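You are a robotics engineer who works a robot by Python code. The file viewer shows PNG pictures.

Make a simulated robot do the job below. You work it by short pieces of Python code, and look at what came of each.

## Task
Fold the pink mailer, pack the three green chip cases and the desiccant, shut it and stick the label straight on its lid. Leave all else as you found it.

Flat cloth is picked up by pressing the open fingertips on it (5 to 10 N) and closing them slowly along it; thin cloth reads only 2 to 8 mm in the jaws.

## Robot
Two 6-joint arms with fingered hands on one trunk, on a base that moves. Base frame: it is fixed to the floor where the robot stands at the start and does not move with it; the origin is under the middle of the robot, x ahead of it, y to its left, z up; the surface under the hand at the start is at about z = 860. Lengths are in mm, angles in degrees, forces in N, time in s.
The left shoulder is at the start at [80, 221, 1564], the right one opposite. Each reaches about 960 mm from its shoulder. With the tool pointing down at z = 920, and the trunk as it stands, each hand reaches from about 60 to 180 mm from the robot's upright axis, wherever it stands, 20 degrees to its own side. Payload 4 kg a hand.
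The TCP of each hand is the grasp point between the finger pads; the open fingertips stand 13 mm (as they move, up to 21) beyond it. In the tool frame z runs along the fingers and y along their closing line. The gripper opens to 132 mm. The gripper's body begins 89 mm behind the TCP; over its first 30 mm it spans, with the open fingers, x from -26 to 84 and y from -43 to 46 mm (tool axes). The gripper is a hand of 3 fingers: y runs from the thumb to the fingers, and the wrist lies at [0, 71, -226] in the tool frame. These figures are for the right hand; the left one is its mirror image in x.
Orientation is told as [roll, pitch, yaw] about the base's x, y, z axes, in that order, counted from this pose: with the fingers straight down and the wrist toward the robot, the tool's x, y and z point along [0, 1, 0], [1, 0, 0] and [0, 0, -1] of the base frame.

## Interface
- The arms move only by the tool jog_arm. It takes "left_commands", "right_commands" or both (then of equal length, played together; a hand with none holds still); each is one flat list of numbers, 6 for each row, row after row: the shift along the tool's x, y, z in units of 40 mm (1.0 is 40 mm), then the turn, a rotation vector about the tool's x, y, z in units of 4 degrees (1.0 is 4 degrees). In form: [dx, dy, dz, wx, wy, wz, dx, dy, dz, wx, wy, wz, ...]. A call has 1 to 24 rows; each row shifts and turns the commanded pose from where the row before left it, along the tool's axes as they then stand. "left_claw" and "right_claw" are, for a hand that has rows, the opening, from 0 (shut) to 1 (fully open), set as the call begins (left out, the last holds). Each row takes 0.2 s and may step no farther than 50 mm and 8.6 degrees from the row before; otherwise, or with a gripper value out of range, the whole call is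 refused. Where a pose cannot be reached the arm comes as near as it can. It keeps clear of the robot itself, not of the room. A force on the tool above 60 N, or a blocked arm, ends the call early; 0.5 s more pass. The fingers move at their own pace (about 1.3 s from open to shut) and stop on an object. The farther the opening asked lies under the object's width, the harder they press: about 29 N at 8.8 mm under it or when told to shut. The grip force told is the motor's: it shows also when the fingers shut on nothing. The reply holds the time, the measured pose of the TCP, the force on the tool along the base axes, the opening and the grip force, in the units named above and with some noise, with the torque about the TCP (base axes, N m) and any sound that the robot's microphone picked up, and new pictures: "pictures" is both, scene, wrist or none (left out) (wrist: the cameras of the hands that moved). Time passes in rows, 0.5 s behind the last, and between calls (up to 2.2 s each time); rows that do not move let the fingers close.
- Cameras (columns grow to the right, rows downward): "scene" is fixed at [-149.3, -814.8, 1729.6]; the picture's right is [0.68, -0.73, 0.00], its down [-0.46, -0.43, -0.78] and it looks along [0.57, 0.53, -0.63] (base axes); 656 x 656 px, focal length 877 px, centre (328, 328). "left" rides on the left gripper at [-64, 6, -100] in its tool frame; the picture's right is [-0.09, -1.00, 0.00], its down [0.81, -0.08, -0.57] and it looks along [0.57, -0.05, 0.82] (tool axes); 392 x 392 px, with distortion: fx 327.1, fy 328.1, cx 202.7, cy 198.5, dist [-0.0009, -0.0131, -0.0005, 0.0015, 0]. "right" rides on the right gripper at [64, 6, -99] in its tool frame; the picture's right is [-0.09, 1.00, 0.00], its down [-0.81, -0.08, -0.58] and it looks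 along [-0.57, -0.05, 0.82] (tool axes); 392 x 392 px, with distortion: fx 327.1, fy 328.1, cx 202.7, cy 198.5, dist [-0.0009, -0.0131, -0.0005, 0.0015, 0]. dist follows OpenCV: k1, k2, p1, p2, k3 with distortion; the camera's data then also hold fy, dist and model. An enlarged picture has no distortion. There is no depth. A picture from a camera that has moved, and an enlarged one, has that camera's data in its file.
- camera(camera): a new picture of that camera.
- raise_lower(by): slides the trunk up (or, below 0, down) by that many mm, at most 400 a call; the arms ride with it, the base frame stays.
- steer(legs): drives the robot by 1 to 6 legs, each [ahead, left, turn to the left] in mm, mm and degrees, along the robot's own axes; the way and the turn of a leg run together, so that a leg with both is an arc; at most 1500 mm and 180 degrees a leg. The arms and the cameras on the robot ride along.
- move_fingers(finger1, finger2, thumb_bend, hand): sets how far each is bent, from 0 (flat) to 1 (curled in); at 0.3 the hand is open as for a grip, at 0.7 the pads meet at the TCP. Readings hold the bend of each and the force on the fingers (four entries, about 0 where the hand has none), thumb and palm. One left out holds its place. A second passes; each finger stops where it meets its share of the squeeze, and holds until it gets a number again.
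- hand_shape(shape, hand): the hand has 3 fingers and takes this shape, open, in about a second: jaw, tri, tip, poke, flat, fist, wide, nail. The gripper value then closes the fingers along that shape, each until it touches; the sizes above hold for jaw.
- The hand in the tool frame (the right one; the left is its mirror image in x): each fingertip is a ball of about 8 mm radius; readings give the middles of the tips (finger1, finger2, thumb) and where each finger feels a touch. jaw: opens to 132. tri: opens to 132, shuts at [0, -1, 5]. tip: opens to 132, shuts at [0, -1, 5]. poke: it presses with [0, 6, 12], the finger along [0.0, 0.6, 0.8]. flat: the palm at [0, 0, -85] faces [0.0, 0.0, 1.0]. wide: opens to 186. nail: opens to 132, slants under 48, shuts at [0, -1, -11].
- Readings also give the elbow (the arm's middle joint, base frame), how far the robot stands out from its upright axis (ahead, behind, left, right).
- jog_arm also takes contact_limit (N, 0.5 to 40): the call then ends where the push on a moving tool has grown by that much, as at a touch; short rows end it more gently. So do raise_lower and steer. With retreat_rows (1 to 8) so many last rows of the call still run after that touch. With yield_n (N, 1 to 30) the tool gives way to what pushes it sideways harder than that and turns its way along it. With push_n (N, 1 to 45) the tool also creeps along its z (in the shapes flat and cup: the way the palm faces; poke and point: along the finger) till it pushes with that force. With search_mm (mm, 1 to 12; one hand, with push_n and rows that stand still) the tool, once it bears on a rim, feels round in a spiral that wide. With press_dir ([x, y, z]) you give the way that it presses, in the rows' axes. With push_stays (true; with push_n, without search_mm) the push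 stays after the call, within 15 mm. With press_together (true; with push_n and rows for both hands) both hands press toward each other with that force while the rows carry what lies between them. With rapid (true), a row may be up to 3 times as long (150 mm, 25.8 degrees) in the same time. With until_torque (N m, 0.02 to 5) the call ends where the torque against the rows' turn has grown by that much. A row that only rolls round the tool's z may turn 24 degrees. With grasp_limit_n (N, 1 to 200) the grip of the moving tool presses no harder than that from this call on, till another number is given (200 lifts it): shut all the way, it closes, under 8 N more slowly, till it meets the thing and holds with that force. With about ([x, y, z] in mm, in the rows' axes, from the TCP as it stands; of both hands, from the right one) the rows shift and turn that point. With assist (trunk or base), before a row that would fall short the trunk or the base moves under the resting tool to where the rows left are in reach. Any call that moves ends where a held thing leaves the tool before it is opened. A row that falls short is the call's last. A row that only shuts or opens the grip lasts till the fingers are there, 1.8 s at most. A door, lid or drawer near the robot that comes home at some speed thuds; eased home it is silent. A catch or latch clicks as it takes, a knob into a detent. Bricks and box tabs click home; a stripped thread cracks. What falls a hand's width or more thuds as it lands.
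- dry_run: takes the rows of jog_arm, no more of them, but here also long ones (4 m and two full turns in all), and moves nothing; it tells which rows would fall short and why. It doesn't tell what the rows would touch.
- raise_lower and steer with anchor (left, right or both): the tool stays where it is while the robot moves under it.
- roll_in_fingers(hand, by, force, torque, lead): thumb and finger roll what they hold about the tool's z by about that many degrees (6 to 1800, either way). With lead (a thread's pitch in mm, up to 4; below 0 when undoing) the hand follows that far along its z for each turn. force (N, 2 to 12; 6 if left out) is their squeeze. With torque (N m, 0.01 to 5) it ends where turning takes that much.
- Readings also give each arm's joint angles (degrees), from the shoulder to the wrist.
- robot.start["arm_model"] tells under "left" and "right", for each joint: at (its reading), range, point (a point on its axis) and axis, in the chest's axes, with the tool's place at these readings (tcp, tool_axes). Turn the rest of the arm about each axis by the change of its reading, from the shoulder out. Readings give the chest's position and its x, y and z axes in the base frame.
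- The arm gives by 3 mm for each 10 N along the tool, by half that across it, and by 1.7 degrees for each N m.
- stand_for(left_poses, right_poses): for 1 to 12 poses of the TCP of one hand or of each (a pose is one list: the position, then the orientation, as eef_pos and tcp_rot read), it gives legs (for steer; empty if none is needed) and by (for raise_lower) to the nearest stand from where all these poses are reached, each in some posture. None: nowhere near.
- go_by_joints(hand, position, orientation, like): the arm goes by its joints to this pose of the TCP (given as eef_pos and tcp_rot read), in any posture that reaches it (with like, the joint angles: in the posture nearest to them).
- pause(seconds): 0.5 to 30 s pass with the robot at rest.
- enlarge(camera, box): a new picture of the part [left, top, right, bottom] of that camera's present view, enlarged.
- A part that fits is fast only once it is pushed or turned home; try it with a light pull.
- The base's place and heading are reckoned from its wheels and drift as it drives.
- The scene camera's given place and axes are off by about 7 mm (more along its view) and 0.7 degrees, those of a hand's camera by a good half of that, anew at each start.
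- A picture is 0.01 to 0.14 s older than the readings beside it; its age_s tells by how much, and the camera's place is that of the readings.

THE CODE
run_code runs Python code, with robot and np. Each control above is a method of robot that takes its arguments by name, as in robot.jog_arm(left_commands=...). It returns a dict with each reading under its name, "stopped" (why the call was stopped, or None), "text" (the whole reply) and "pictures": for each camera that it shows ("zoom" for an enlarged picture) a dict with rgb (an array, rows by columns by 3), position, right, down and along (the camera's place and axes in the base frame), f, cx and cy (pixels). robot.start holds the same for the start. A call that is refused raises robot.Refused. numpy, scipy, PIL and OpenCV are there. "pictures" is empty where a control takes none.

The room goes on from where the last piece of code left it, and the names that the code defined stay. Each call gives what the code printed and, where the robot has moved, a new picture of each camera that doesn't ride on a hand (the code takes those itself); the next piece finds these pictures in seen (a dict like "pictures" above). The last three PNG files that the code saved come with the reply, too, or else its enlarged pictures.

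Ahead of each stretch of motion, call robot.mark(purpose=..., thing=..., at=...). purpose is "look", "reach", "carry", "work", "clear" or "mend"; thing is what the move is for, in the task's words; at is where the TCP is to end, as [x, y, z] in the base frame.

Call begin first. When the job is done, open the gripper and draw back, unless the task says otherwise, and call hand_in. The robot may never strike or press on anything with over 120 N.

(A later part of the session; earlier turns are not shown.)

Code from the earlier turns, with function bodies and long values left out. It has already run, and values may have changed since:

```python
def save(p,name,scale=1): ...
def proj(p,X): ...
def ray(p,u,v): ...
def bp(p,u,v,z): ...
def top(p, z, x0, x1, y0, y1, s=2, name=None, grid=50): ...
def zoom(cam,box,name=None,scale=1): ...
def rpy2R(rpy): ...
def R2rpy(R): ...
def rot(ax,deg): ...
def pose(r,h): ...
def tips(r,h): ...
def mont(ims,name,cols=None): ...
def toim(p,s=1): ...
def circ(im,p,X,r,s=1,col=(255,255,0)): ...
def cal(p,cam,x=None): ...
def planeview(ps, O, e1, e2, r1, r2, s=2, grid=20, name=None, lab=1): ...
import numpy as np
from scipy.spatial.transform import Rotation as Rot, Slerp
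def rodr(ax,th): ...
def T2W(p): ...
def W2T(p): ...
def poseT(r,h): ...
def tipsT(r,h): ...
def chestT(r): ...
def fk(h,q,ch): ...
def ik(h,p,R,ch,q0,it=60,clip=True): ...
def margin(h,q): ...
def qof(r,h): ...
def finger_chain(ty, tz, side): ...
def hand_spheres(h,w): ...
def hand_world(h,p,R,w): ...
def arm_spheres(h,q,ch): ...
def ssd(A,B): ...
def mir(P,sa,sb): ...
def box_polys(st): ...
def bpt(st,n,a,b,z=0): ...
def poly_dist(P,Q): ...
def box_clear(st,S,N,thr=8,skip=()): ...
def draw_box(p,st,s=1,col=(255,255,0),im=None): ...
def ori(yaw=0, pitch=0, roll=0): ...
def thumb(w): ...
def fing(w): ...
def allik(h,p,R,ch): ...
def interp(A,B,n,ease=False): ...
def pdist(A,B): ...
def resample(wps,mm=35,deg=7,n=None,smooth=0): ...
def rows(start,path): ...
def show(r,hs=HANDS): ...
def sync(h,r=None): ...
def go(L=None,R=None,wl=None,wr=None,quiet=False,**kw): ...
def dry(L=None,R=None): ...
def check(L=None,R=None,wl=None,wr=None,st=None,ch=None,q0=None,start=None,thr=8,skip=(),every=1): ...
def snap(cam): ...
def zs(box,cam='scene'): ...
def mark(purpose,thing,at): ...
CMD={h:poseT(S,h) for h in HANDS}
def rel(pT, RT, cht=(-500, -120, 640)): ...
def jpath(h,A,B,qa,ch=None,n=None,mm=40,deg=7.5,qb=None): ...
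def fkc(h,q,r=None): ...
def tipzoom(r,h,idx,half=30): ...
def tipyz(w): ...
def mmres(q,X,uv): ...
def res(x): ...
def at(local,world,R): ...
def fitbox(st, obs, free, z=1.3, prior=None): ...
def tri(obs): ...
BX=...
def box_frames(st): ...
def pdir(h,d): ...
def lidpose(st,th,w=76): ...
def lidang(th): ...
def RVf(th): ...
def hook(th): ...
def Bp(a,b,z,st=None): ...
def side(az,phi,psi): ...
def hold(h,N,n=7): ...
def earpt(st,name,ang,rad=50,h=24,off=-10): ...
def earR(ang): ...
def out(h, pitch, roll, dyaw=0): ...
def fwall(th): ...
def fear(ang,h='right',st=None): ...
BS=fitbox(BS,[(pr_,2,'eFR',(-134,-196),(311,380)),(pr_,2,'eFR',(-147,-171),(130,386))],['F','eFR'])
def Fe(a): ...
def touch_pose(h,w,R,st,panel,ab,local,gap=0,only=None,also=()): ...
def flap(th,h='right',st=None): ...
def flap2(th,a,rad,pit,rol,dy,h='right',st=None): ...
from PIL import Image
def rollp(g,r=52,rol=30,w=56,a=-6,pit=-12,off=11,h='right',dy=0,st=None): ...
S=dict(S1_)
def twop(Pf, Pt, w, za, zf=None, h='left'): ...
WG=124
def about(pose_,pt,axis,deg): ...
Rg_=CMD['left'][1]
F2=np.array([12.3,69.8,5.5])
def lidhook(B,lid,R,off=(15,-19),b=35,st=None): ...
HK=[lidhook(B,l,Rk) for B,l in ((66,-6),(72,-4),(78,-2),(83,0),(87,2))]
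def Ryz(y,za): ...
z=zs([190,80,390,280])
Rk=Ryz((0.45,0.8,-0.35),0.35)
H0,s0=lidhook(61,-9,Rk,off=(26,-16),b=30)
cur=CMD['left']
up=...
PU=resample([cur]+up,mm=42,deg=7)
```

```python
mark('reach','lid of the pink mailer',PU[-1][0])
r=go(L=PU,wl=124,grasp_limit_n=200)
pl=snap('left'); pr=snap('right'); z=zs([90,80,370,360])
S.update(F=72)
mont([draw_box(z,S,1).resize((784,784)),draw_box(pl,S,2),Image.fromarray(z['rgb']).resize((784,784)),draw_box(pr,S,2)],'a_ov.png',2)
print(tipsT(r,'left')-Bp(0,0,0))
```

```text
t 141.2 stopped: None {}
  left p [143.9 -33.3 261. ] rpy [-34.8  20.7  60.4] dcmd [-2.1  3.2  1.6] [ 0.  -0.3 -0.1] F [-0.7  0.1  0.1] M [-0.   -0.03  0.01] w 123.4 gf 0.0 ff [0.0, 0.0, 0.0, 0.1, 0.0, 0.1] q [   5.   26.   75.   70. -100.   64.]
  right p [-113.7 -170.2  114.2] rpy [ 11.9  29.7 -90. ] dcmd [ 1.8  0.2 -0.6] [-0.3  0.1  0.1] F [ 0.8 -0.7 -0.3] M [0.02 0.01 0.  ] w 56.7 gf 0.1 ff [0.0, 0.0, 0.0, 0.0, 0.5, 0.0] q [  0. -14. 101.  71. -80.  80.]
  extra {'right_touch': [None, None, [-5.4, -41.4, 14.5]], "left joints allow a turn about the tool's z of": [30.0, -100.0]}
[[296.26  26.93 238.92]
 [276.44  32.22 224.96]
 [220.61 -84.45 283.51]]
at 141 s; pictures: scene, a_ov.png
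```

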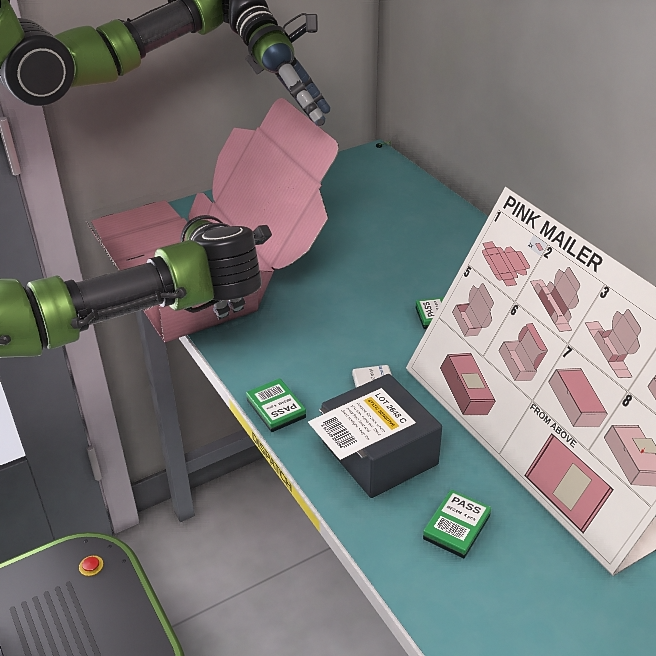

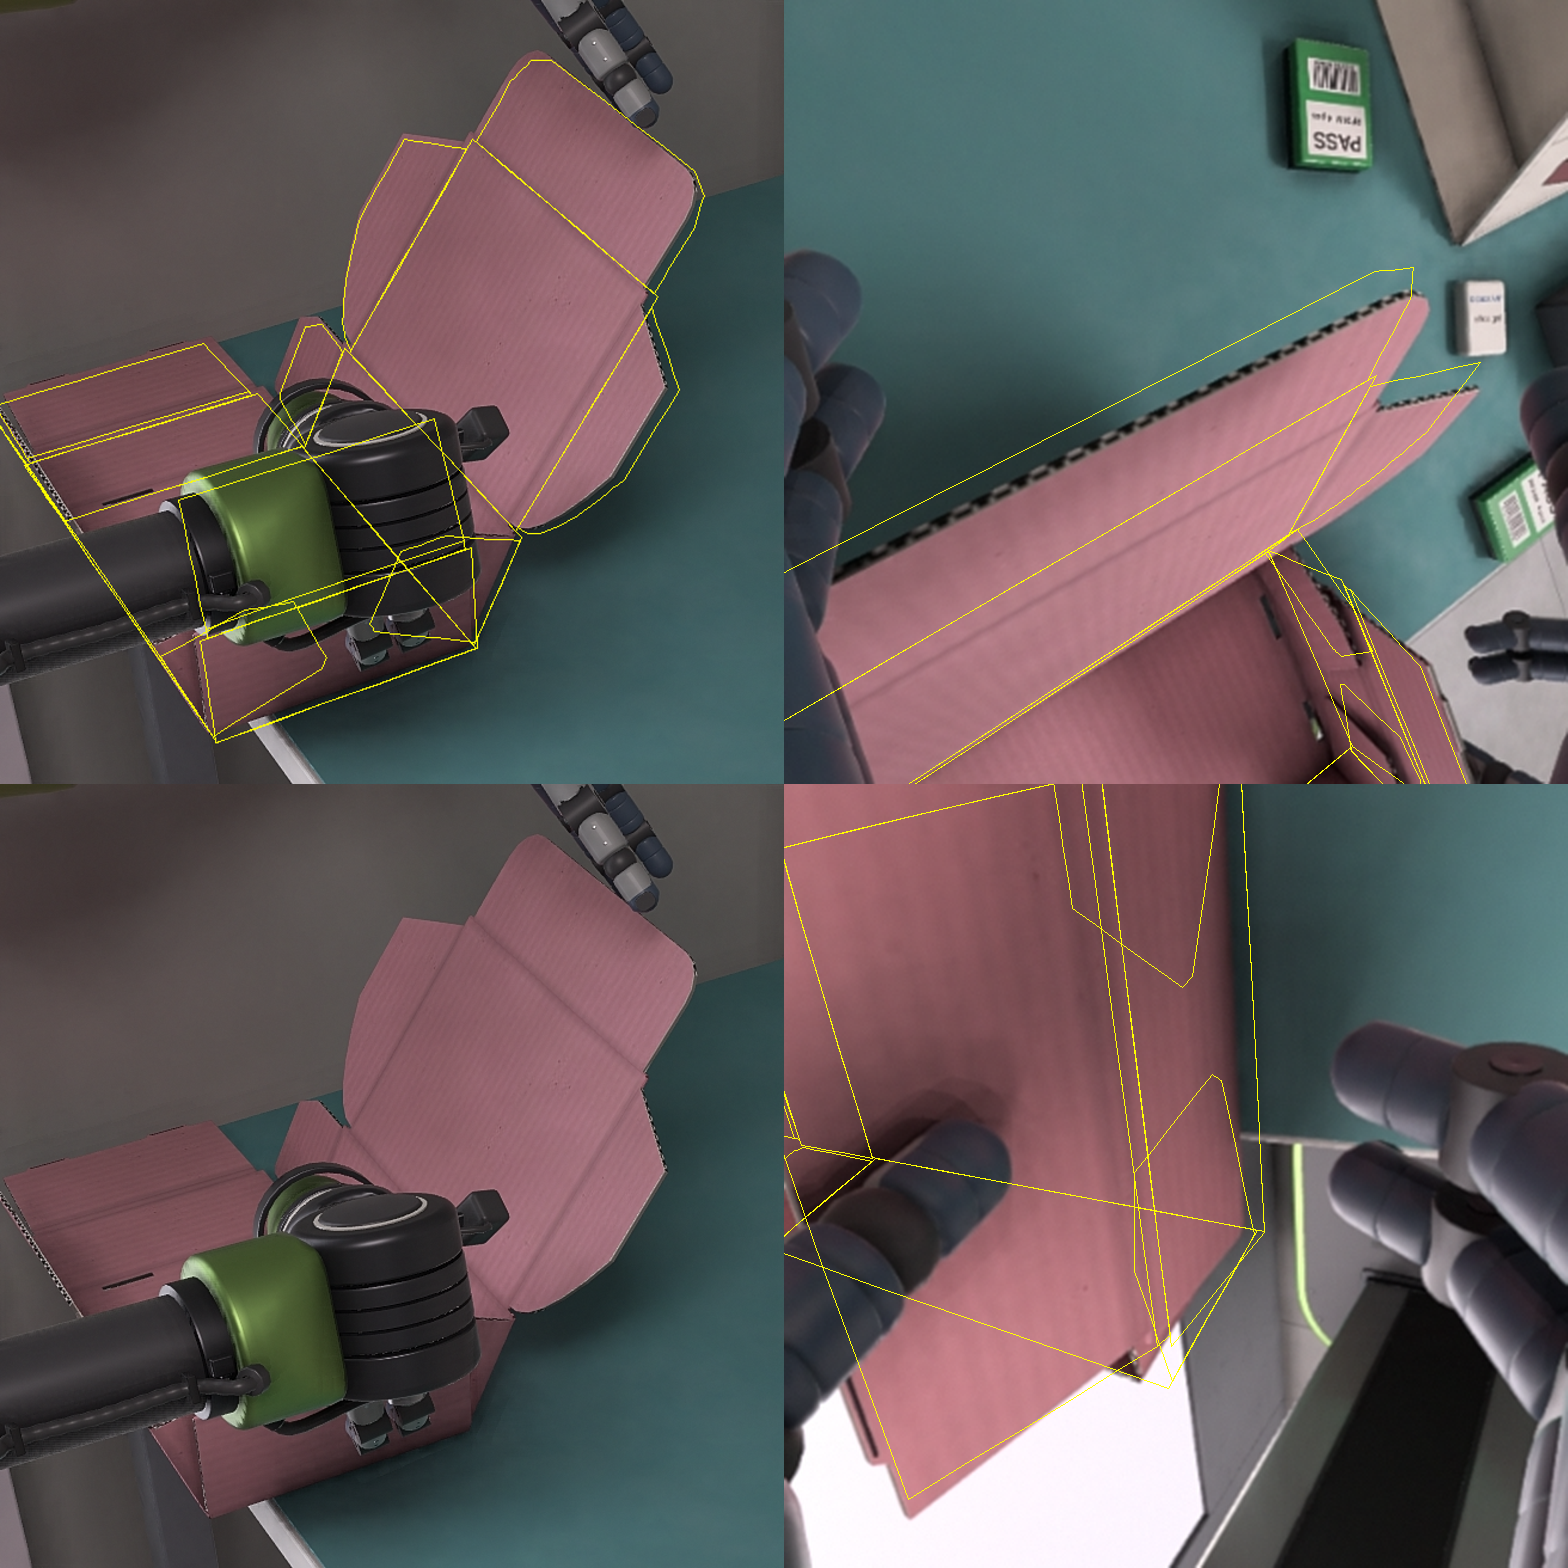

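```python
k=784/656
obs=[(z,k,'base',(-80.5,-123.5),(210,732)),(z,k,'base',(80.5,-123.5),(470,641)),(z,k,'F',(-152.6,-120.5),(152,641)),(z,k,'B',(152.6,-120.5),(515,533)),(z,k,'lid',(307.5,-113),(647,290)),(z,k,'lid',(307.5,113),(470,131)),(z,k,'wL',(278.5,177),(403,134)),(z,k,'iL',(73.7,276),(217,341)),(z,k,'iL',(-73.7,276),(7,394)),(pr,2,'F',(-152.6,-120.5),(1140-784,1383-784)),(pr,2,'base',(-80.5,-123.5),(1245-784,1228-784))]
obs=[o for o in obs if o[2]!='iL']
S=fitbox(S,obs,['a','b','yaw','F','B','lid'],z=0)
print(S)
```

```text
{'a': -106.1, 'b': -0.2, 'yaw': -1.3, 'F': 72.6, 'B': 61.7, 'lid': -8.5} res [-0.7  0.4  0.6  0.5 -0.   1.1  0.2 -0.8  0.3  0.6 -0.5  0.4  0.1 -1.   0.3 -1.8 -1.5  0.3]
{'a': -106.14136735082832, 'b': -0.21200793398787088, 'yaw': -1.2679479948072905, 'B': 61.685526624219605, 'lid': -8.473024271889996, 'wR': 7.179126631843033, 'eBR': 88, 'eBL': -10.93559947343595, 'F': 72.64717319871386, 'eFR': 88, 'oR': 87, 'sR': 9, 'iR': 9}
at 141 s; pictures: none, as the robot has not moved
```

```python
for k_ in ('a','b','yaw'): BX[k_]=S[k_]; BS[k_]=S[k_]
print(Bp(0,0,0))
sync('left')
HK=[lidhook(B,l,Rk,off=(18,-16),b=22) for B,l in ((63,-8),(68,-5),(73,-3),(78,-1),(82,1),(86,3))]
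PH=resample([CMD['left']]+[h_[0] for h_ in HK],mm=22,deg=7)
print(len(PH),np.round(PH[-1][0]))
check(L=PH[-1:],wl=124,st=HK[-1][1],thr=22)
mark('work','lid and back wall of the pink mailer',PH[-1][0])
r=go(L=PH)
S.update(B=86,lid=3)
pl=snap('left'); pr=snap('right'); z=zs([80,60,380,360])
mont([draw_box(z,S,1).resize((784,784)),draw_box(pl,S,2),Image.fromarray(z['rgb']).resize((784,784)),draw_box(pr,S,2)],'a_ov.png',2)
```

```text
[-106.14   -0.21    0.  ]
9 [-23. -37. 315.]
 0 | l [-23 -37 315] q[   6    4  115   75 -107   82] l{tuck: (f2, -1.3)} | r [-116 -170  115] q[  0 -14 101  71 -80  80] r{iR: (thtip, 12.2)} 
t 143.5 stopped: None {}
  left p [-22.4 -39.7 315.5] rpy [-34.8  20.8  60.6] dcmd [ 0.2 -2.8  0.2] [-0.1 -0.3  0.1] F [-0.2  0.  -0.1] M [ 0.05 -0.01 -0.05] w 123.4 gf 0.0 ff [0.0, 0.5, 0.0, 0.0, 0.0, 0.0] q [   6.    4.  116.   75. -106.   81.]
  right p [-113.5 -170.5  114. ] rpy [ 11.9  29.8 -90.1] dcmd [ 2.1 -0.1 -0.8] [-0.2  0.1 -0. ] F [-0.3 -0.1  0.8] M [0.03 0.01 0.05] w 55.9 gf 0.2 ff [0.1, 0.1, 0.0, 0.0, 0.6, 0.1] q [  0. -14. 101.  71. -80.  80.]
  extra {'left_touch': [None, [20.1, 66.9, -19.4], None], 'right_touch': [None, None, [-4.2, -42.2, 12.8]], "left joints allow a turn about the tool's z of": [10.0, -90.0]}
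at 144 s; pictures: scene, a_ov.png
```

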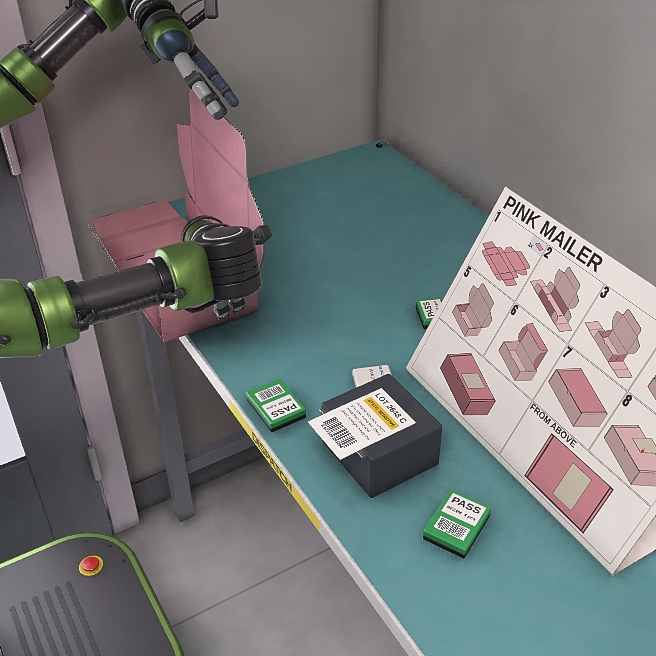

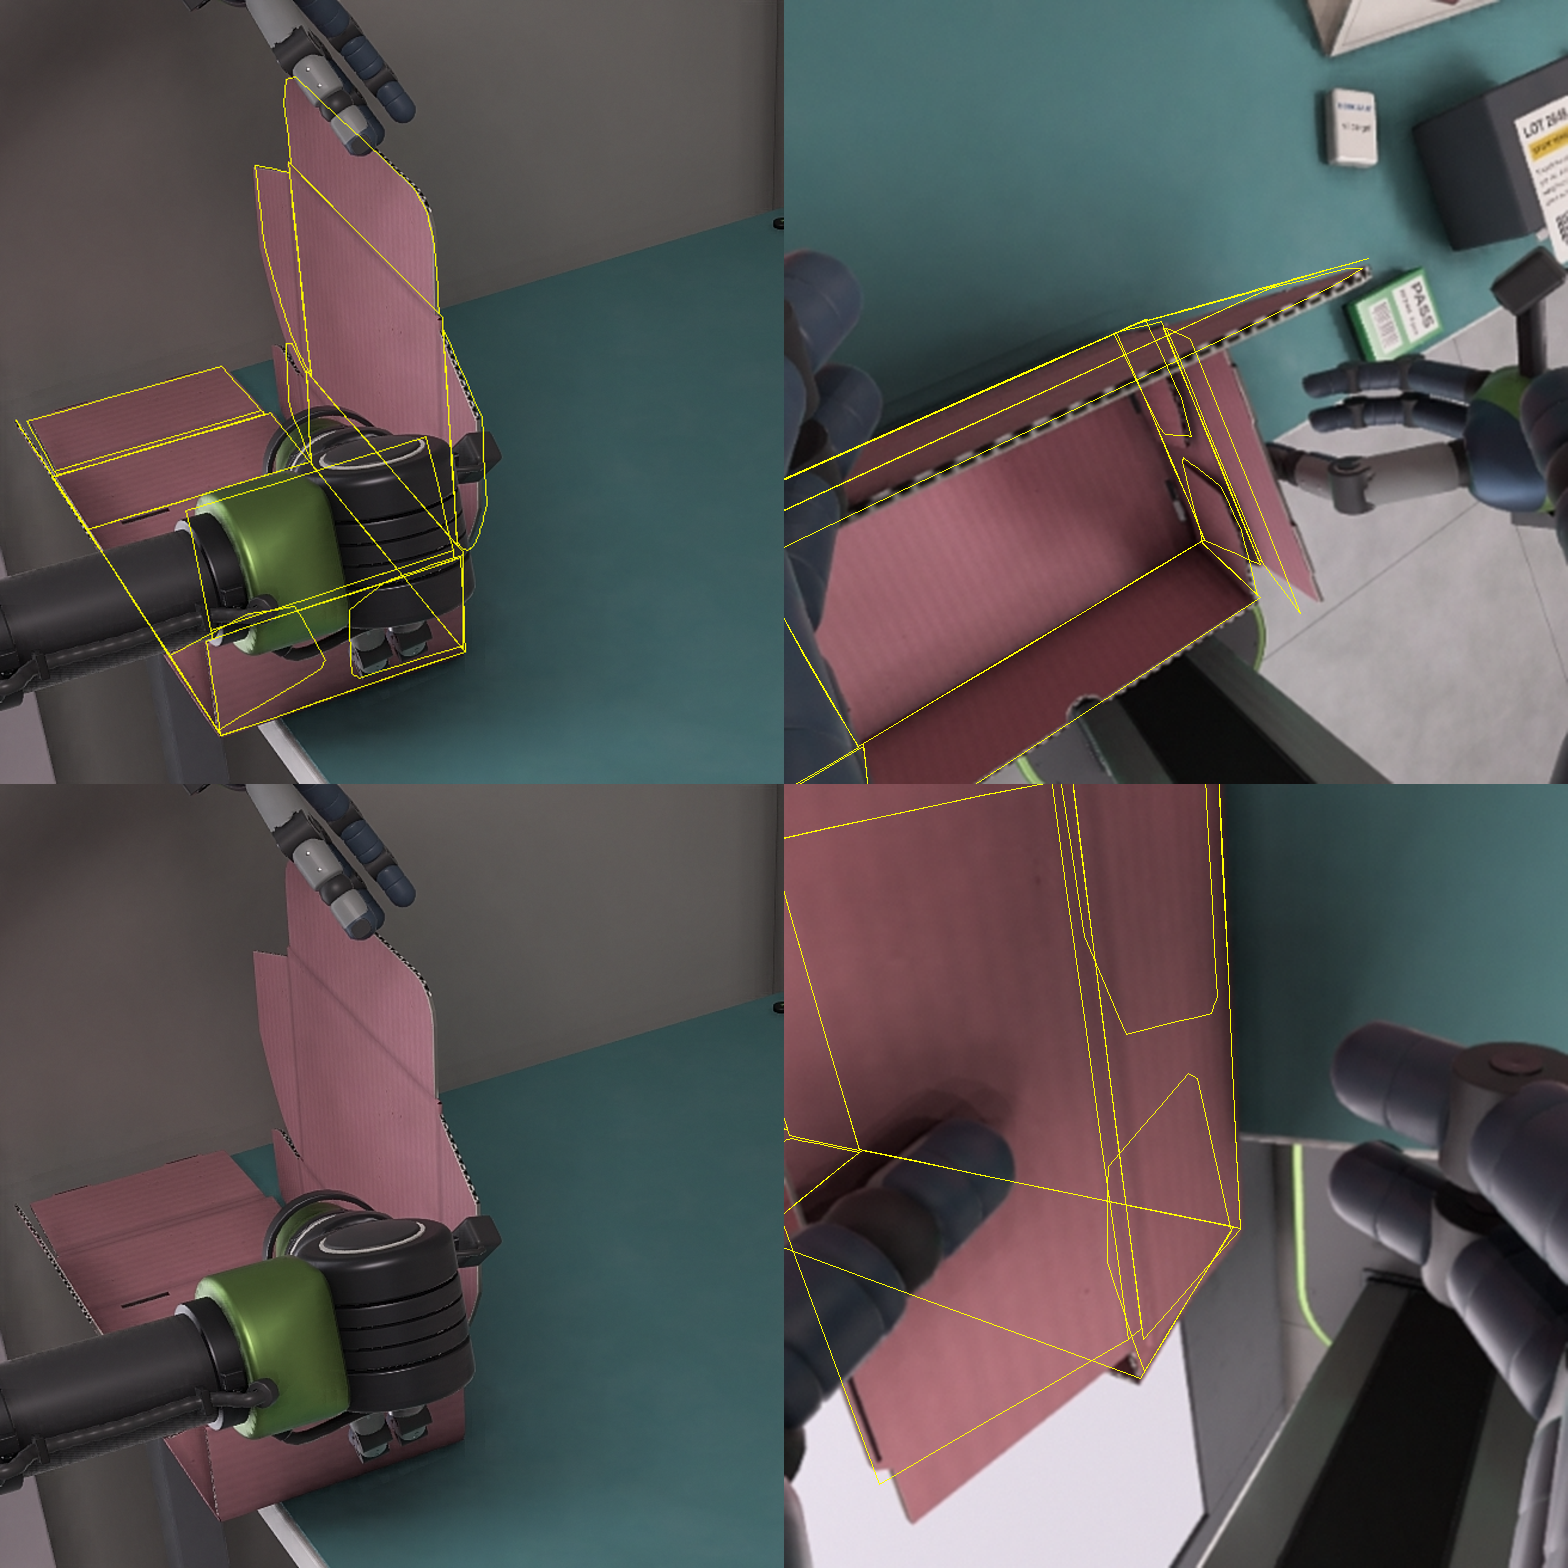

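```python
S.update(oR=87,sR=5,iR=5)
rel=[lidhook(B,l,Rk,off=(18,-16),b=22)[0] for B,l in ((84,0),(82,-3),(80,-5),(78,-6),(77,-8))]
A0=twop((-24,52,20),(-115,69),WG,0.21); A1=twop((-24,52,9.8),(-114,58.5),WG,0.2)
top_=(rel[-1][0]+[2,0,36],Rk)
wps=[rel[-1],top_,(top_[0]+[-60,0,0],Rk),(np.array([-90,-20,270.]),Rk),(A0[0]+[0,0,70],A0[1]),A0]
PB=rel+resample(wps,mm=44,deg=7)[0:]
print(len(PB),[np.round(x[0]) for x in PB])
St=dict(S); St.update(B=80,lid=-5)
check(L=PB[4:],wl=124,st=St,thr=20)
```

```text
16 [array([ -1., -37., 314.]), array([ 21., -38., 311.]), array([ 38., -38., 307.]), array([ 52., -39., 303.]), array([ 64., -39., 299.]), array([ 61., -39., 335.]), array([ 20., -39., 335.]), array([-17., -34., 320.]), array([-50., -28., 297.]), array([-84., -21., 274.]), array([-107.,  -14.,  241.]), array([-128.,   -8.,  206.]), array([-148.,   -1.,  171.]), array([-169.,    6.,  135.]), array([-175.,    8.,   96.]), array([-175.,    8.,   55.])]
 0 | l [ 64 -39 299] q[   5   16   97   73 -104   75] l{tuck: (f2, 17.1)} | r [-116 -170  115] q[  0 -13 101  71 -80  80] r{iR: (th, 5.4)} 
 1 | l [ 61 -39 335] q[   5   17  101   74 -105   81] r{iR: (th, 5.4)} 
 2 | l [ 20 -39 335] q[   5   12  109   75 -106   83] l{tuck: (f2tip, 2.9)} r{iR: (th, 5.4)} 
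 3 | l [-17 -34 320] q[   7    6  114   75 -107   82] l{tuck: (f1tip, 10.2)} r{iR: (th, 5.4)} 
 4 | l [-50 -28 297] q[   8    0  117   75 -108   78] r{iR: (th, 5.4)} 
 5 | l [-84 -21 274] q[  10   -6  120   74 -108   74] r{iR: (th, 5.4)} 
 6 | l [-107  -14  241] q[  12  -10  117   73 -111   67] r{iR: (th, 5.4)} 
 7 | l [-128   -8  206] q[  14  -12  113   72 -114   59] r{iR: (th, 5.4)} 
 8 | l [-148   -1  171] q[  16  -13  109   69 -115   51] ERR15 r{iR: (th, 5.4)} 
 9 | l [-169    6  135] q[  18  -14  103   65 -115   42] ERR33 r{iR: (th, 5.4)} 
10 | l [-175    8   96] q[  18  -13   96   61 -115   34] ERR22 r{iR: (th, 5.4)} 
11 | l [-175    8   55] q[  18  -11   87   58 -115   28] l{base: (f2tip, 8.9), F: (thtip, 3.0)} r{iR: (th, 5.4)}
at 144 s; pictures: none, as the robot has not moved
```

```python
A0=twop((-25,40,20),(-114,69),WG,0.24); A1=twop((-24,42,9.8),(-112,58.5),WG,0.22)
top_=(rel[-2][0]+[6,0,50],Rk)
wps=[rel[-2],top_,(top_[0]+[-70,0,-4],Rk),(np.array([-95,-30,260.]),Rk),(A0[0]+[10,-22,70],interp((A0[0],Rk),A0,2)[0][1]),A0]
PB=rel[:-1]+resample(wps,mm=44,deg=7)
check(L=PB[3:],wl=124,st=St,thr=20)
```

```text
0 | l [ 52 -39 303] q[   5   14  100   73 -104   77] l{tuck: (f2, 8.2)} | r [-116 -170  115] q[  0 -13 101  71 -80  80] r{iR: (th, 5.4)} 
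 1 | l [ 57 -39 345] q[   5   17  103   74 -106   83] r{iR: (th, 5.4)} 
 2 | l [ 23 -39 351] q[   5   13  110   75 -107   86] l{tuck: (f2tip, 19.1)} r{iR: (th, 5.4)} 
 3 | l [-17 -38 344] q[   6    7  117   76 -108   86] r{iR: (th, 5.4)} 
 4 | l [-46 -35 312] q[   7    1  119   75 -107   81] r{iR: (th, 5.4)} 
 5 | l [-75 -32 281] q[   8   -5  120   74 -107   76] r{iR: (th, 5.4)} 
 6 | l [-101  -30  248] q[   9  -10  119   73 -107   70] r{iR: (th, 5.4)} 
 7 | l [-121  -29  210] q[  10  -13  115   71 -107   62] r{iR: (th, 5.4)} 
 8 | l [-141  -28  173] q[  11  -16  111   70 -107   54] r{iR: (th, 5.4)} 
 9 | l [-161  -27  135] q[  12  -17  106   67 -107   46] r{iR: (th, 5.4)} 
10 | l [-170  -18   95] q[  14  -16   98   64 -109   38] r{iR: (th, 5.4)} 
11 | l [-176   -5   55] q[  17  -13   88   60 -112   28] l{base: (f2tip, 8.9), F: (thtip, 2.1)} r{iR: (th, 5.4)}
at 144 s; pictures: none, as the robot has not moved
```

```python
mark('reach','front wall of the pink mailer',PB[-1][0])
r=go(L=PB)
S.update(B=80,lid=-5)
print(tipsT(r,'left')-Bp(0,0,0))
pl=snap('left'); pr=snap('right'); z=zs([80,60,380,360])
mont([draw_box(z,S,1).resize((784,784)),draw_box(pl,S,2),Image.fromarray(z['rgb']).resize((784,784)),draw_box(pr,S,2)],'a_ov.png',2)
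```

```text
t 147.2 stopped: None {}
  left p [-178.    -6.5   57.2] rpy [-35.8  20.7  47.5] dcmd [-2.3 -1.4  2.4] [-0.3  0.2  0. ] F [-0.1 -0.1  0.3] M [ 0.05 -0.01  0.01] w 123.4 gf 0.1 ff [0.1, 0.0, 0.1, 0.0, 0.0, 0.0] q [  17.  -14.   89.   60. -112.   28.]
  right p [-113.3 -170.4  114. ] rpy [ 11.9  29.8 -90.1] dcmd [ 2.2 -0.  -0.8] [-0.2  0.1 -0. ] F [ 0.   0.9 -0.6] M [-0.02  0.02 -0.04] w 55.9 gf 0.1 ff [0.1, 0.0, 0.0, 0.0, 0.4, 0.1] q [  0. -14. 101.  71. -80.  80.]
  extra {'right_touch': [None, None, [-1.0, -44.8, 9.2]], "left joints allow a turn about the tool's z of": [20.0, -90.0]}
[[ -17.22   34.1    35.34]
 [ -35.01   44.32   22.11]
 [-115.8   -57.7    79.75]]
at 147 s; pictures: scene, a_ov.png
```

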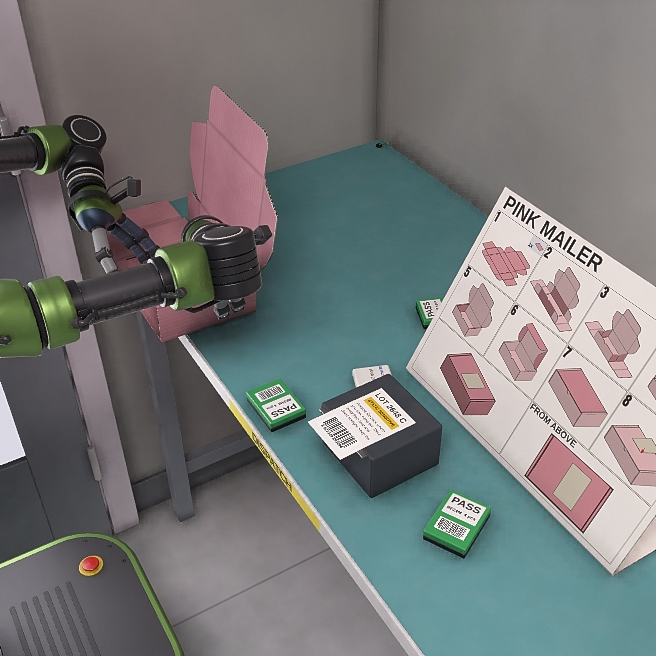

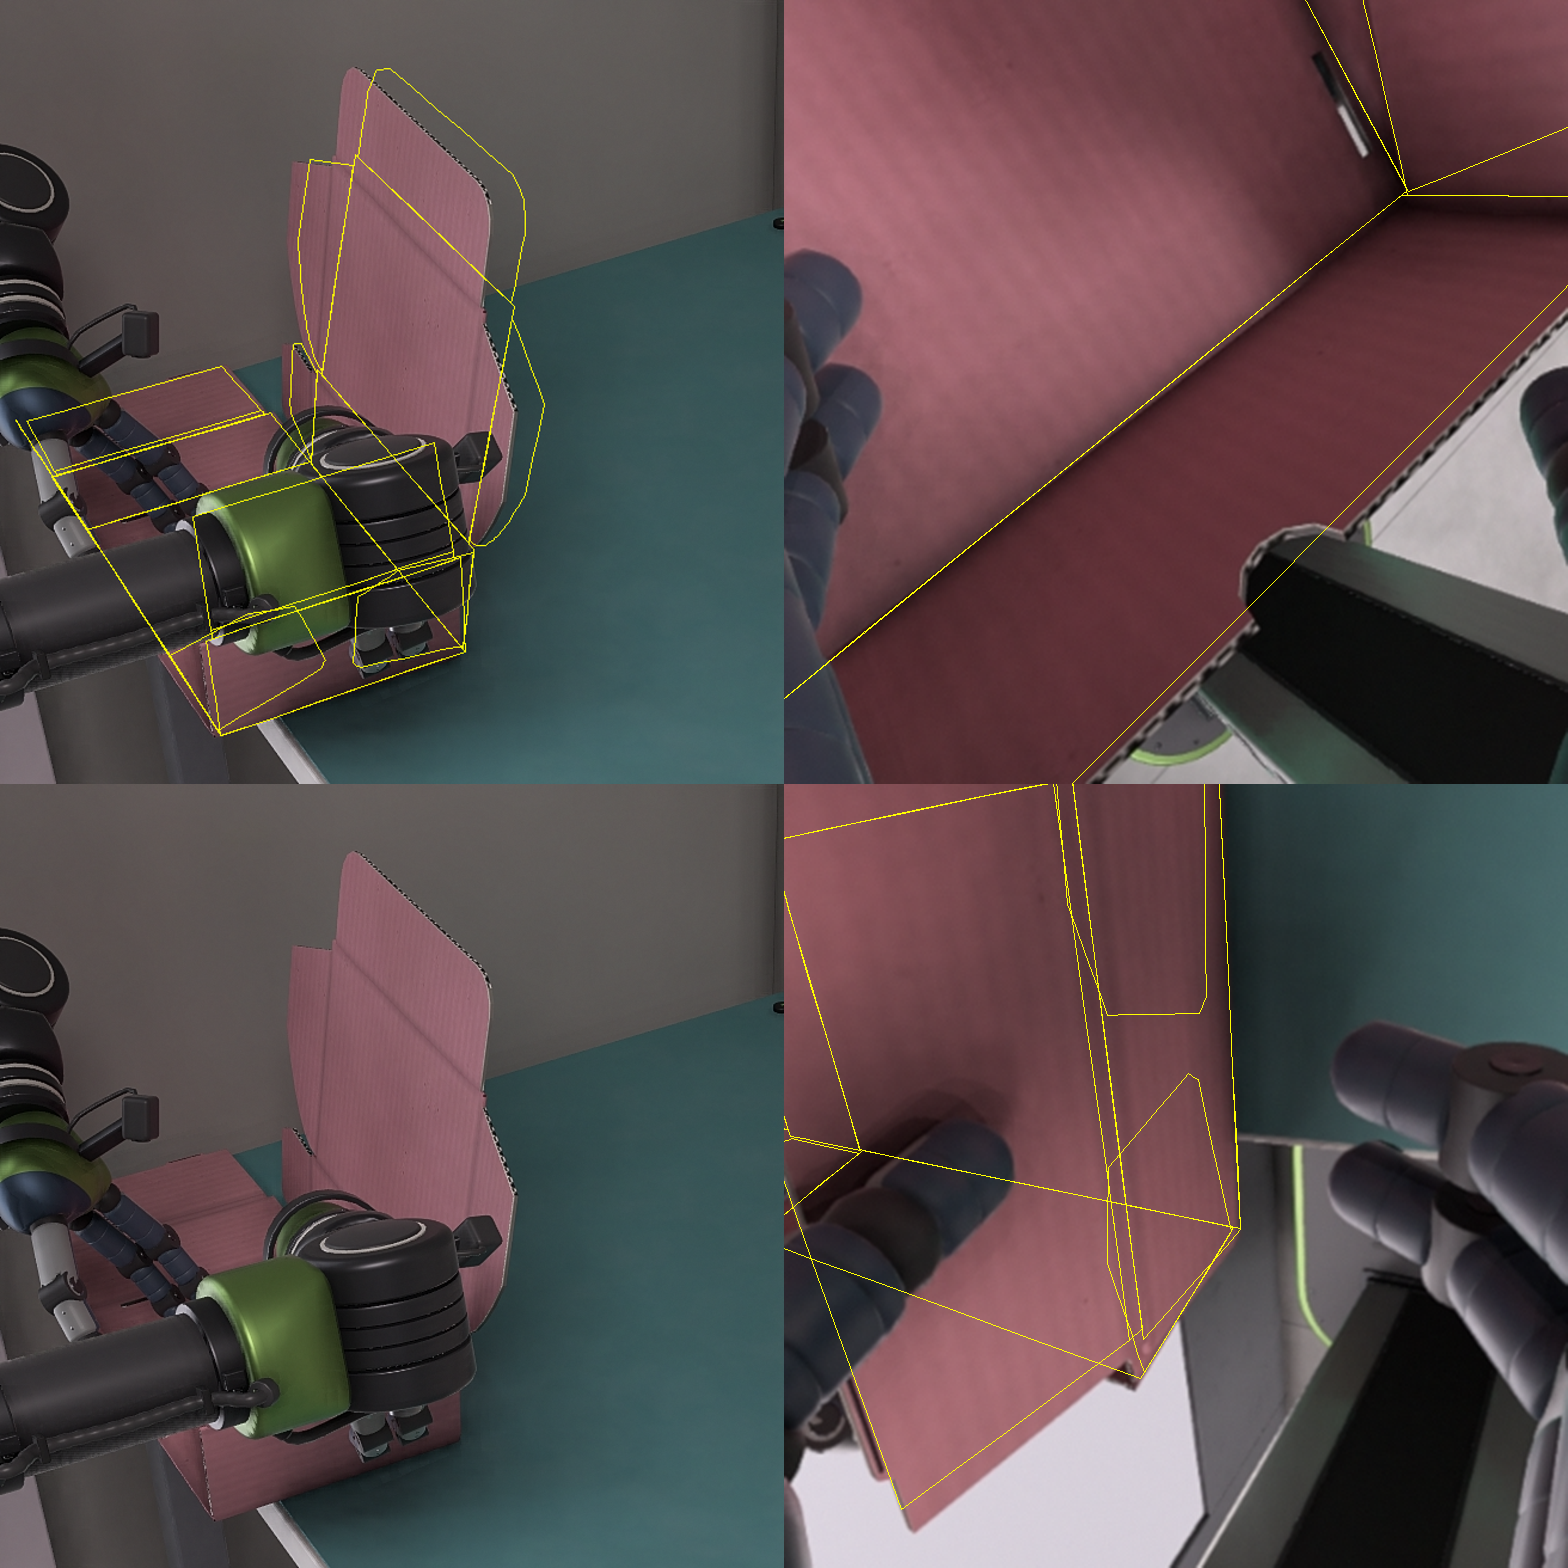

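```python
k=784/656
obs=[(z,k,'base',(-80.5,-123.5),(214,737)),(z,k,'base',(80.5,-123.5),(460,655)),(z,k,'F',(-152.6,-120.5),(160,659)),(z,k,'lid',(307.5,-113),(483,312)),(z,k,'lid',(307.5,113),(335,157)),(z,k,'wL',(278.5,177),(292,163)),(z,k,'wR',(278.5,-177),(515,409)),(z,k,'B',(152.6,120.5),(313,372)),(pr,2,'F',(-152.6,-120.5),(1135-784,1389-784)),(pl,2,'base',(-80,-120.5),(1402-784,196))]
S=fitbox(S,obs,['a','b','yaw','F','B','lid'],z=0)
for k_ in ('a','b','yaw'): BX[k_]=S[k_]; BS[k_]=S[k_]
sync('left')
A1=twop((-22,42,9.3),(-111,58),WG,0.22)
pf=A1[0]+A1[1]@F2
PQ=interp(CMD['left'],A1,3)+[about(A1,pf,(0,0,1),d) for d in (3.5,7,10.5,13.5)]
for g in PQ: print(np.round(g[0]+g[1]@thumb(WG)-Bp(0,0,0),1),np.round(g[0]+g[1]@F2-Bp(0,0,0),1))
St=dict(S); St.update(F=90,eFR=90)
check(L=PQ[-1:],wl=124,st=St,thr=15)
```

```text
{'a': -107.4, 'b': -0.3, 'yaw': -2.3, 'F': 71.4, 'B': 83.8, 'lid': -4.2} res [ 0.5 -0.1  1.2 -0.3 -0.6 -2.8  0.9  0.1 -1.6 -0.1  0.4 -1.3 -0.   1.4 -0.2 -0.2  1.3 -0.3  0.7  3.6]
[-112.7  -56.3   74.5] [-32.7  44.9  17.4]
[-111.1  -55.2   69.8] [-31.1  46.2  13.1]
[-109.5  -54.1   65.1] [-29.5  47.5   8.8]
[-103.2  -58.8   65.1] [-29.5  47.5   8.8]
[-96.6 -63.1  65.1] [-29.5  47.5   8.8]
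[-89.7 -66.9  65.1] [-29.5  47.5   8.8]
[-83.6 -69.9  65.1] [-29.5  47.5   8.8]
 0 | l [-160  -10   44] q[ 15 -16  90  64 -98  34] tab1 l{base: (f2tip, -1.8), F: (thtip, -8.9)} | r [-116 -170  115] q[  0 -13 101  71 -80  80] r{iR: (th, 5.3)}
at 147 s; pictures: none, as the robot has not moved
```

```python
PQ=interp(CMD['left'],A1,3)+[about(A1,pf,(0,0,1),d) for d in (3,6,9,11.3)]
mark('work','front wall of the pink mailer',PQ[-1][0])
r=go(L=PQ)
print(tipsT(r,'left')-Bp(0,0,0), r['left_fingertips'])
S.update(F=90,eFR=90,oR=87)
pl=snap('left'); pr=snap('right'); z=zs([80,160,300,380])
mont([draw_box(z,S,1).resize((784,784)),draw_box(pl,S,2),Image.fromarray(z['rgb']).resize((784,784)),draw_box(pr,S,2)],'a_ov.png',2)
```

```text
t 149.4 stopped: None {}
  left p [-163.6  -10.8   45.5] rpy [-34.2  18.6  58.3] dcmd [-1.1 -1.6  1.8] [ 1.3 -1.  -0.5] F [-5.   0.1 12.6] M [ 0.72 -0.42 -0.35] w 122.7 gf 0.2 ff [0.1, 14.2, 0.0, 0.0, 3.8, 0.1] q [  15.  -16.   90.   62. -100.   33.]
  right p [-115.1 -171.6  113.4] rpy [ 12.   29.8 -90.1] dcmd [ 0.4 -1.2 -1.4] [-0.2  0.  -0.1] F [-0.2  0.  -0.5] M [0.01 0.03 0.02] w 55.9 gf 0.1 ff [0.1, 0.0, 0.1, 0.1, 0.4, 0.0] q [  0. -14. 101.  71. -80.  80.]
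  extra {'left_touch': [None, [16.0, 74.2, 13.0], [-6.0, -67.1, 5.6]], 'right_touch': [None, None, [-1.3, -43.9, 9.9]], "left joints allow a turn about the tool's z of": [210.0, -120.0]}
[[ -9.79  39.95  25.75]
 [-29.25  43.76  12.24]
 [-90.31 -69.83  65.49]] [[-12.4, 70.1, 5.1], [11.4, 67.8, 7.1], [-0.2, -71.2, 3.6]]
at 149 s; pictures: scene, a_ov.png
```

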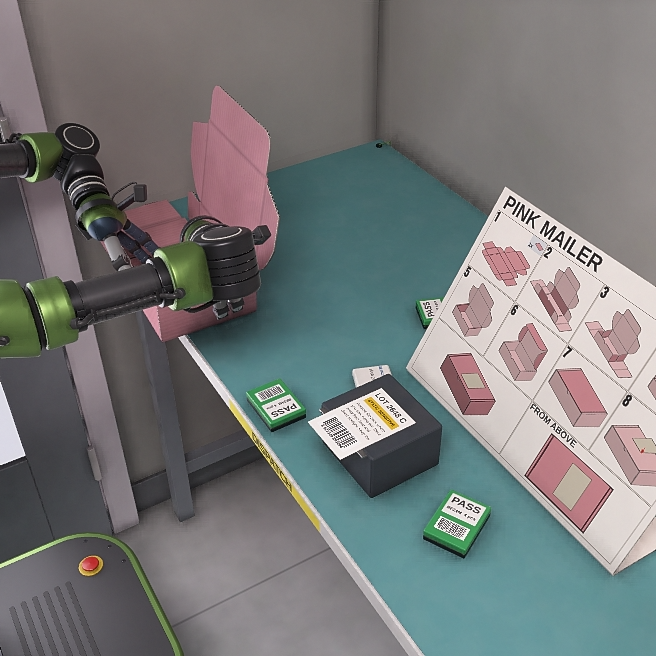

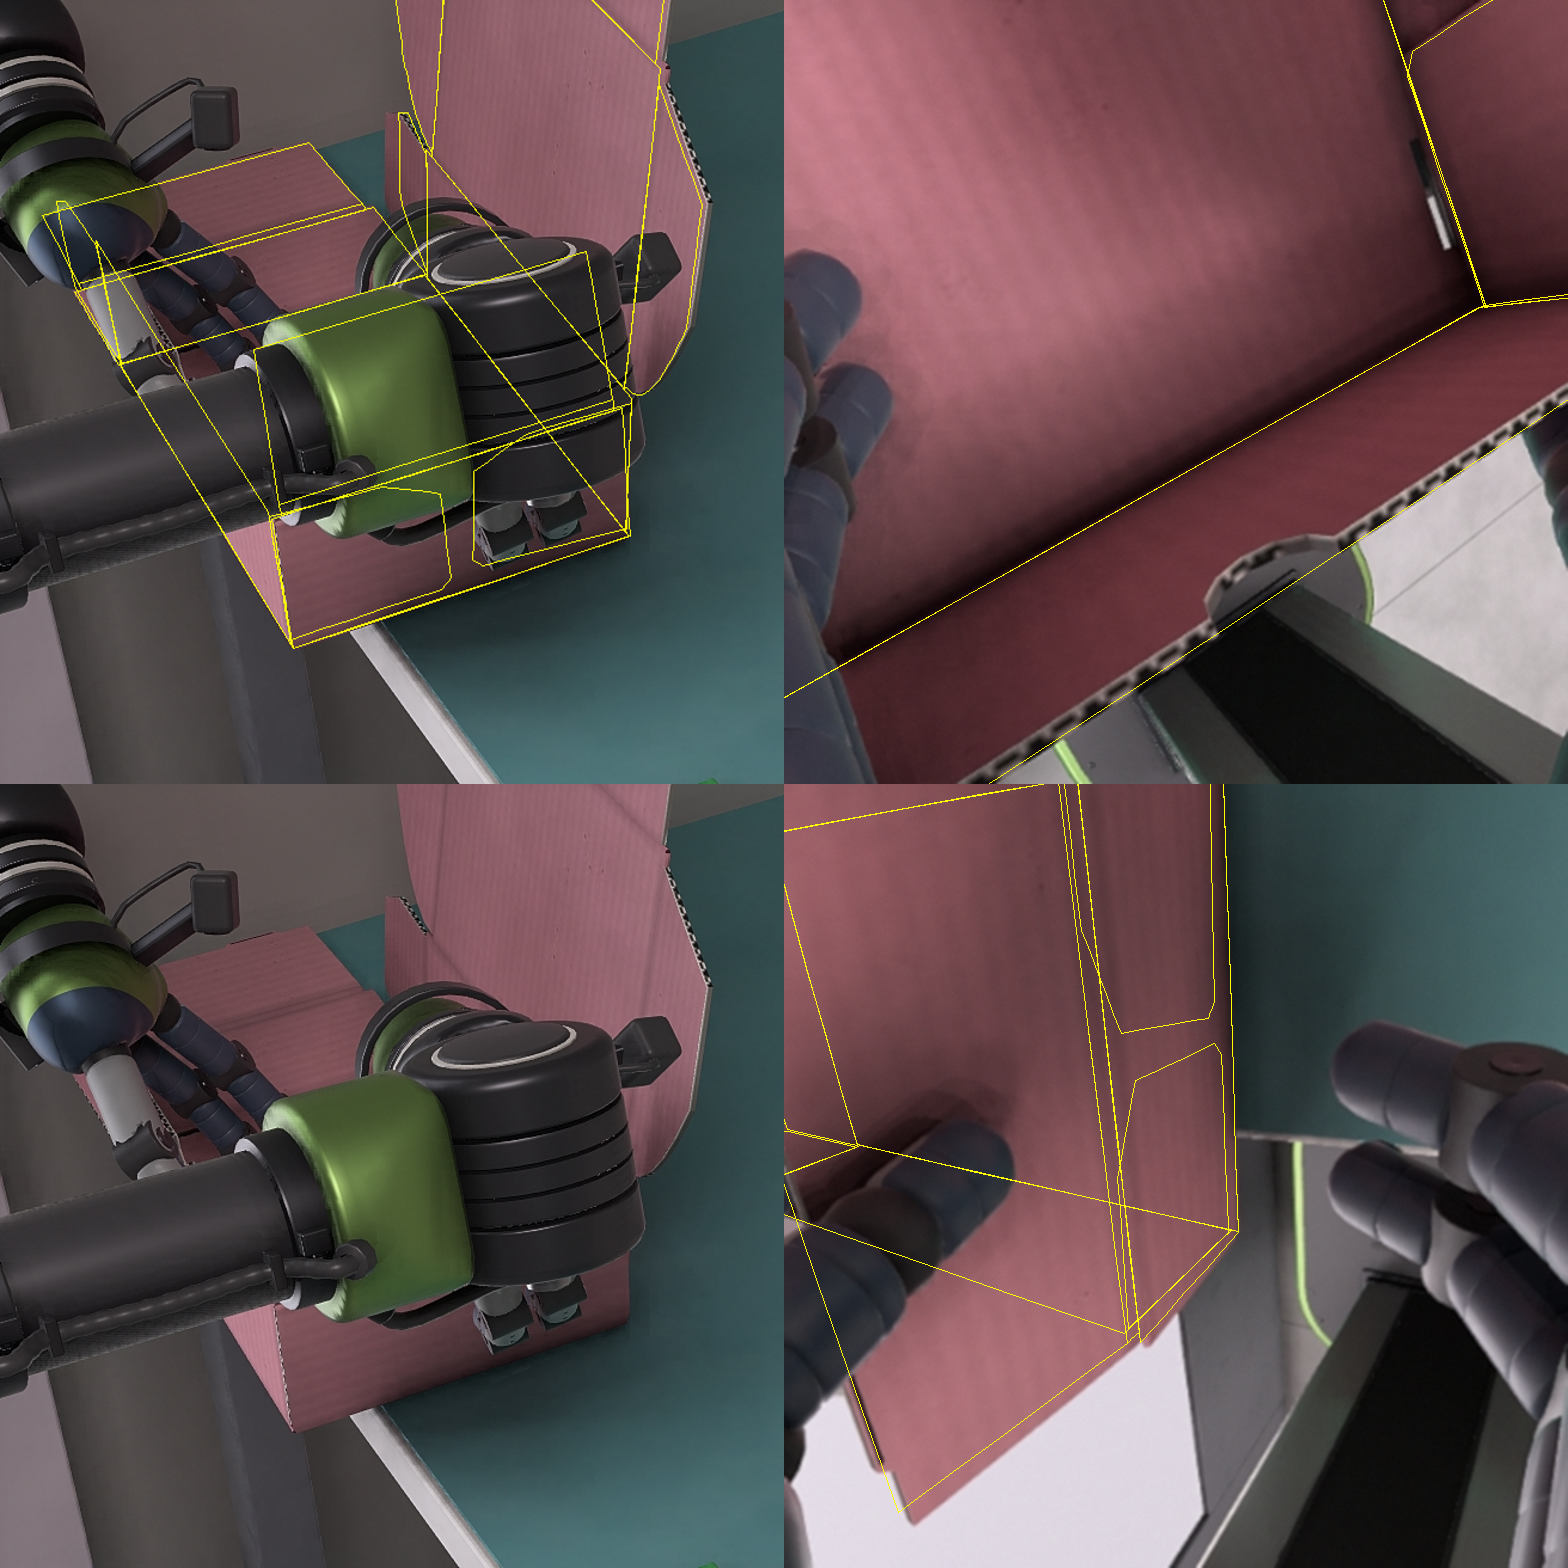

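```python
sync('right')
def sB(P): 
    q=Rot.from_euler('z',-BX['yaw'],degrees=True).apply(P-Bp(0,0,0)); return np.round([q[0],-q[1]-123.5,q[2]],1)
GS=[(15,52,30),(30,52,30),(45,52,30),(60,52,30),(75,51,30),(90,51,30),(105,50,30),(120,50,30)]
for g,rr,ro in GS:
    P_=rollp(g,rr,ro,dy=0); St=dict(S); St.update(oR=90,sR=g/2,iR=g/2,eBR=90)
    print(g,'thumb',sB(P_[0]+P_[1]@thumb(56)),'f1',sB(P_[0]+P_[1]@[12,36,5]),'f2',sB(P_[0]+P_[1]@[-12,36,5]))
    check(R=[P_],wr=56,wl=124,st=St,thr=14,skip=('base','F'))
```

```text
15 thumb [ -6.   -4.8 130.1] f1 [ 8.5 58.4 95. ] f2 [-15.1  56.8  90.7]
 0 | l [-163   -9   44] q[  16  -15   88   63 -101   33] tab1 | r [-119 -152  115] q[ -4 -14 101  71 -77  81] r{iR: (thtip, -0.9)} 
30 thumb [ -6.  -18.5 127.5] f1 [ 8.5 44.7 92.5] f2 [-15.1  43.2  88.2]
 0 | l [-163   -9   44] q[  16  -15   88   63 -101   33] tab1 | r [-118 -139  113] q[ -6 -13 100  71 -74  81] r{iR: (thtip, -1.1)} 
45 thumb [ -6.  -31.  121.5] f1 [ 8.5 32.2 86.5] f2 [-15.1  30.6  82.2]
 0 | l [-163   -9   44] q[  16  -15   88   63 -101   33] tab1 | r [-118 -126  107] q[ -9 -13  98  71 -71  81] r{iR: (thtip, -1.1)} 
60 thumb [ -6.  -41.5 112.5] f1 [ 8.5 21.7 77.5] f2 [-15.1  20.1  73.2]
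 0 | l [-163   -9   44] q[  16  -15   88   63 -101   33] tab1 | r [-117 -116   98] q[-11 -12  96  72 -69  80] r{oR: (f2tip, 10.4), sR: (f2tip, 10.5), iR: (thtip, -1.1)} 
75 thumb [ -6.  -48.4 100.8] f1 [ 8.5 14.8 65.8] f2 [-15.1  13.2  61.5]
 0 | l [-163   -9   44] q[  16  -15   88   63 -101   33] tab1 l{iR: (th, 11.6)} | r [-117 -109   86] q[-12 -12  94  72 -67  79] r{eFR: (f2tip, 6.5), eBR: (f1tip, 8.4), oR: (f2tip, 3.5), sR: (f1tip, 7.8), iR: (thtip, -1.1)} 
90 thumb [ -6. -53.  88.] f1 [ 8.5 10.2 53. ] f2 [-15.1   8.6  48.6]
 0 | l [-163   -9   44] q[  16  -15   88   63 -101   33] tab1 l{iR: (th, 5.4)} | r [-117 -104   73] q[-13 -11  91  73 -66  77] r{eFR: (f2tip, 1.9), eBR: (f1tip, 3.5), oR: (f2tip, -1.1), iR: (thtip, -1.1)} 
105 thumb [ -6.  -53.1  74.7] f1 [ 8.5 10.1 39.6] f2 [-15.1   8.5  35.3]
 0 | l [-163   -9   44] q[  16  -15   88   63 -101   33] tab1 l{iR: (thtip, 1.1)} | r [-117 -104   60] q[-13 -10  88  74 -65  74] r{eFR: (f2tip, 1.8), eBR: (f1tip, 3.4), oR: (f2tip, -1.2), iR: (thtip, -1.2)} 
120 thumb [ -6.  -50.8  61.5] f1 [ 8.5 12.4 26.5] f2 [-15.1  10.8  22.2]
 0 | l [-163   -9   44] q[  16  -15   88   63 -101   33] tab1 l{iR: (thtip, 6.5)} | r [-117 -106   47] q[-13 -10  85  75 -65  72] r{eFR: (f2tip, 4.1), eBR: (f1tip, 5.7), oR: (f2tip, 1.1), iR: (thtip, -1.3)}
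at 149 s; pictures: none, as the robot has not moved
```

```python
GS=[(15,52,30),(30,52,30),(45,52,30),(60,51,30),(75,50,30),(90,48.5,30)]
P=resample([CMD['right']]+[rollp(g,rr,ro) for g,rr,ro in GS],mm=12,deg=5)
print(len(P))
mark('work','right side wall of the pink mailer',P[-1][0])
r=go(R=P[:4],quiet=True); print(r['right_finger forces'],r['right_force'])
r=go(R=P[4:],contact_limit=9)
S.update(oR=90,sR=45,iR=45,eBR=90)
pl=snap('left'); pr=snap('right'); z=zs([80,160,300,380])
mont([draw_box(z,S,1).resize((784,784)),draw_box(pl,S,2),Image.fromarray(z['rgb']).resize((784,784)),draw_box(pr,S,2)],'a_ov.png',2)
```

```text
8
[0.0, 0.0, 0.0, 0.1, 2.6, 0.0] [-0.3, -3.2, 1.0]
t 153.2 stopped: None {}
  left p [-160.9  -11.    46.1] rpy [-34.2  18.7  58.5] dcmd [ 1.6 -1.8  2.4] [ 1.3 -0.9 -0.3] F [-3.2  1.  11.3] M [ 0.72 -0.38 -0.19] w 122.8 gf 0.1 ff [0.1, 11.9, 0.0, 0.0, 3.0, 0.0] q [  15.  -16.   90.   62. -100.   33.]
  right p [-115.8 -105.2   76.3] rpy [ 12.4  30.2 -90. ] dcmd [1.3 1.6 3.3] [ 0.2 -0.3 -0.2] F [ 0.2 -0.7  2.5] M [ 0.12  0.02 -0.01] w 56.7 gf 0.1 ff [0.0, 0.2, 0.1, 0.0, 2.6, 0.0] q [-13. -12.  92.  74. -66.  77.]
  extra {'left_touch': [None, [16.8, 73.7, 12.3], [-6.1, -67.7, 7.1]], 'right_touch': [None, None, [-5.5, -40.0, 14.3]], "right joints allow a turn about the tool's z of": [50.0, -280.0]}
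at 153 s; pictures: scene, a_ov.png
```

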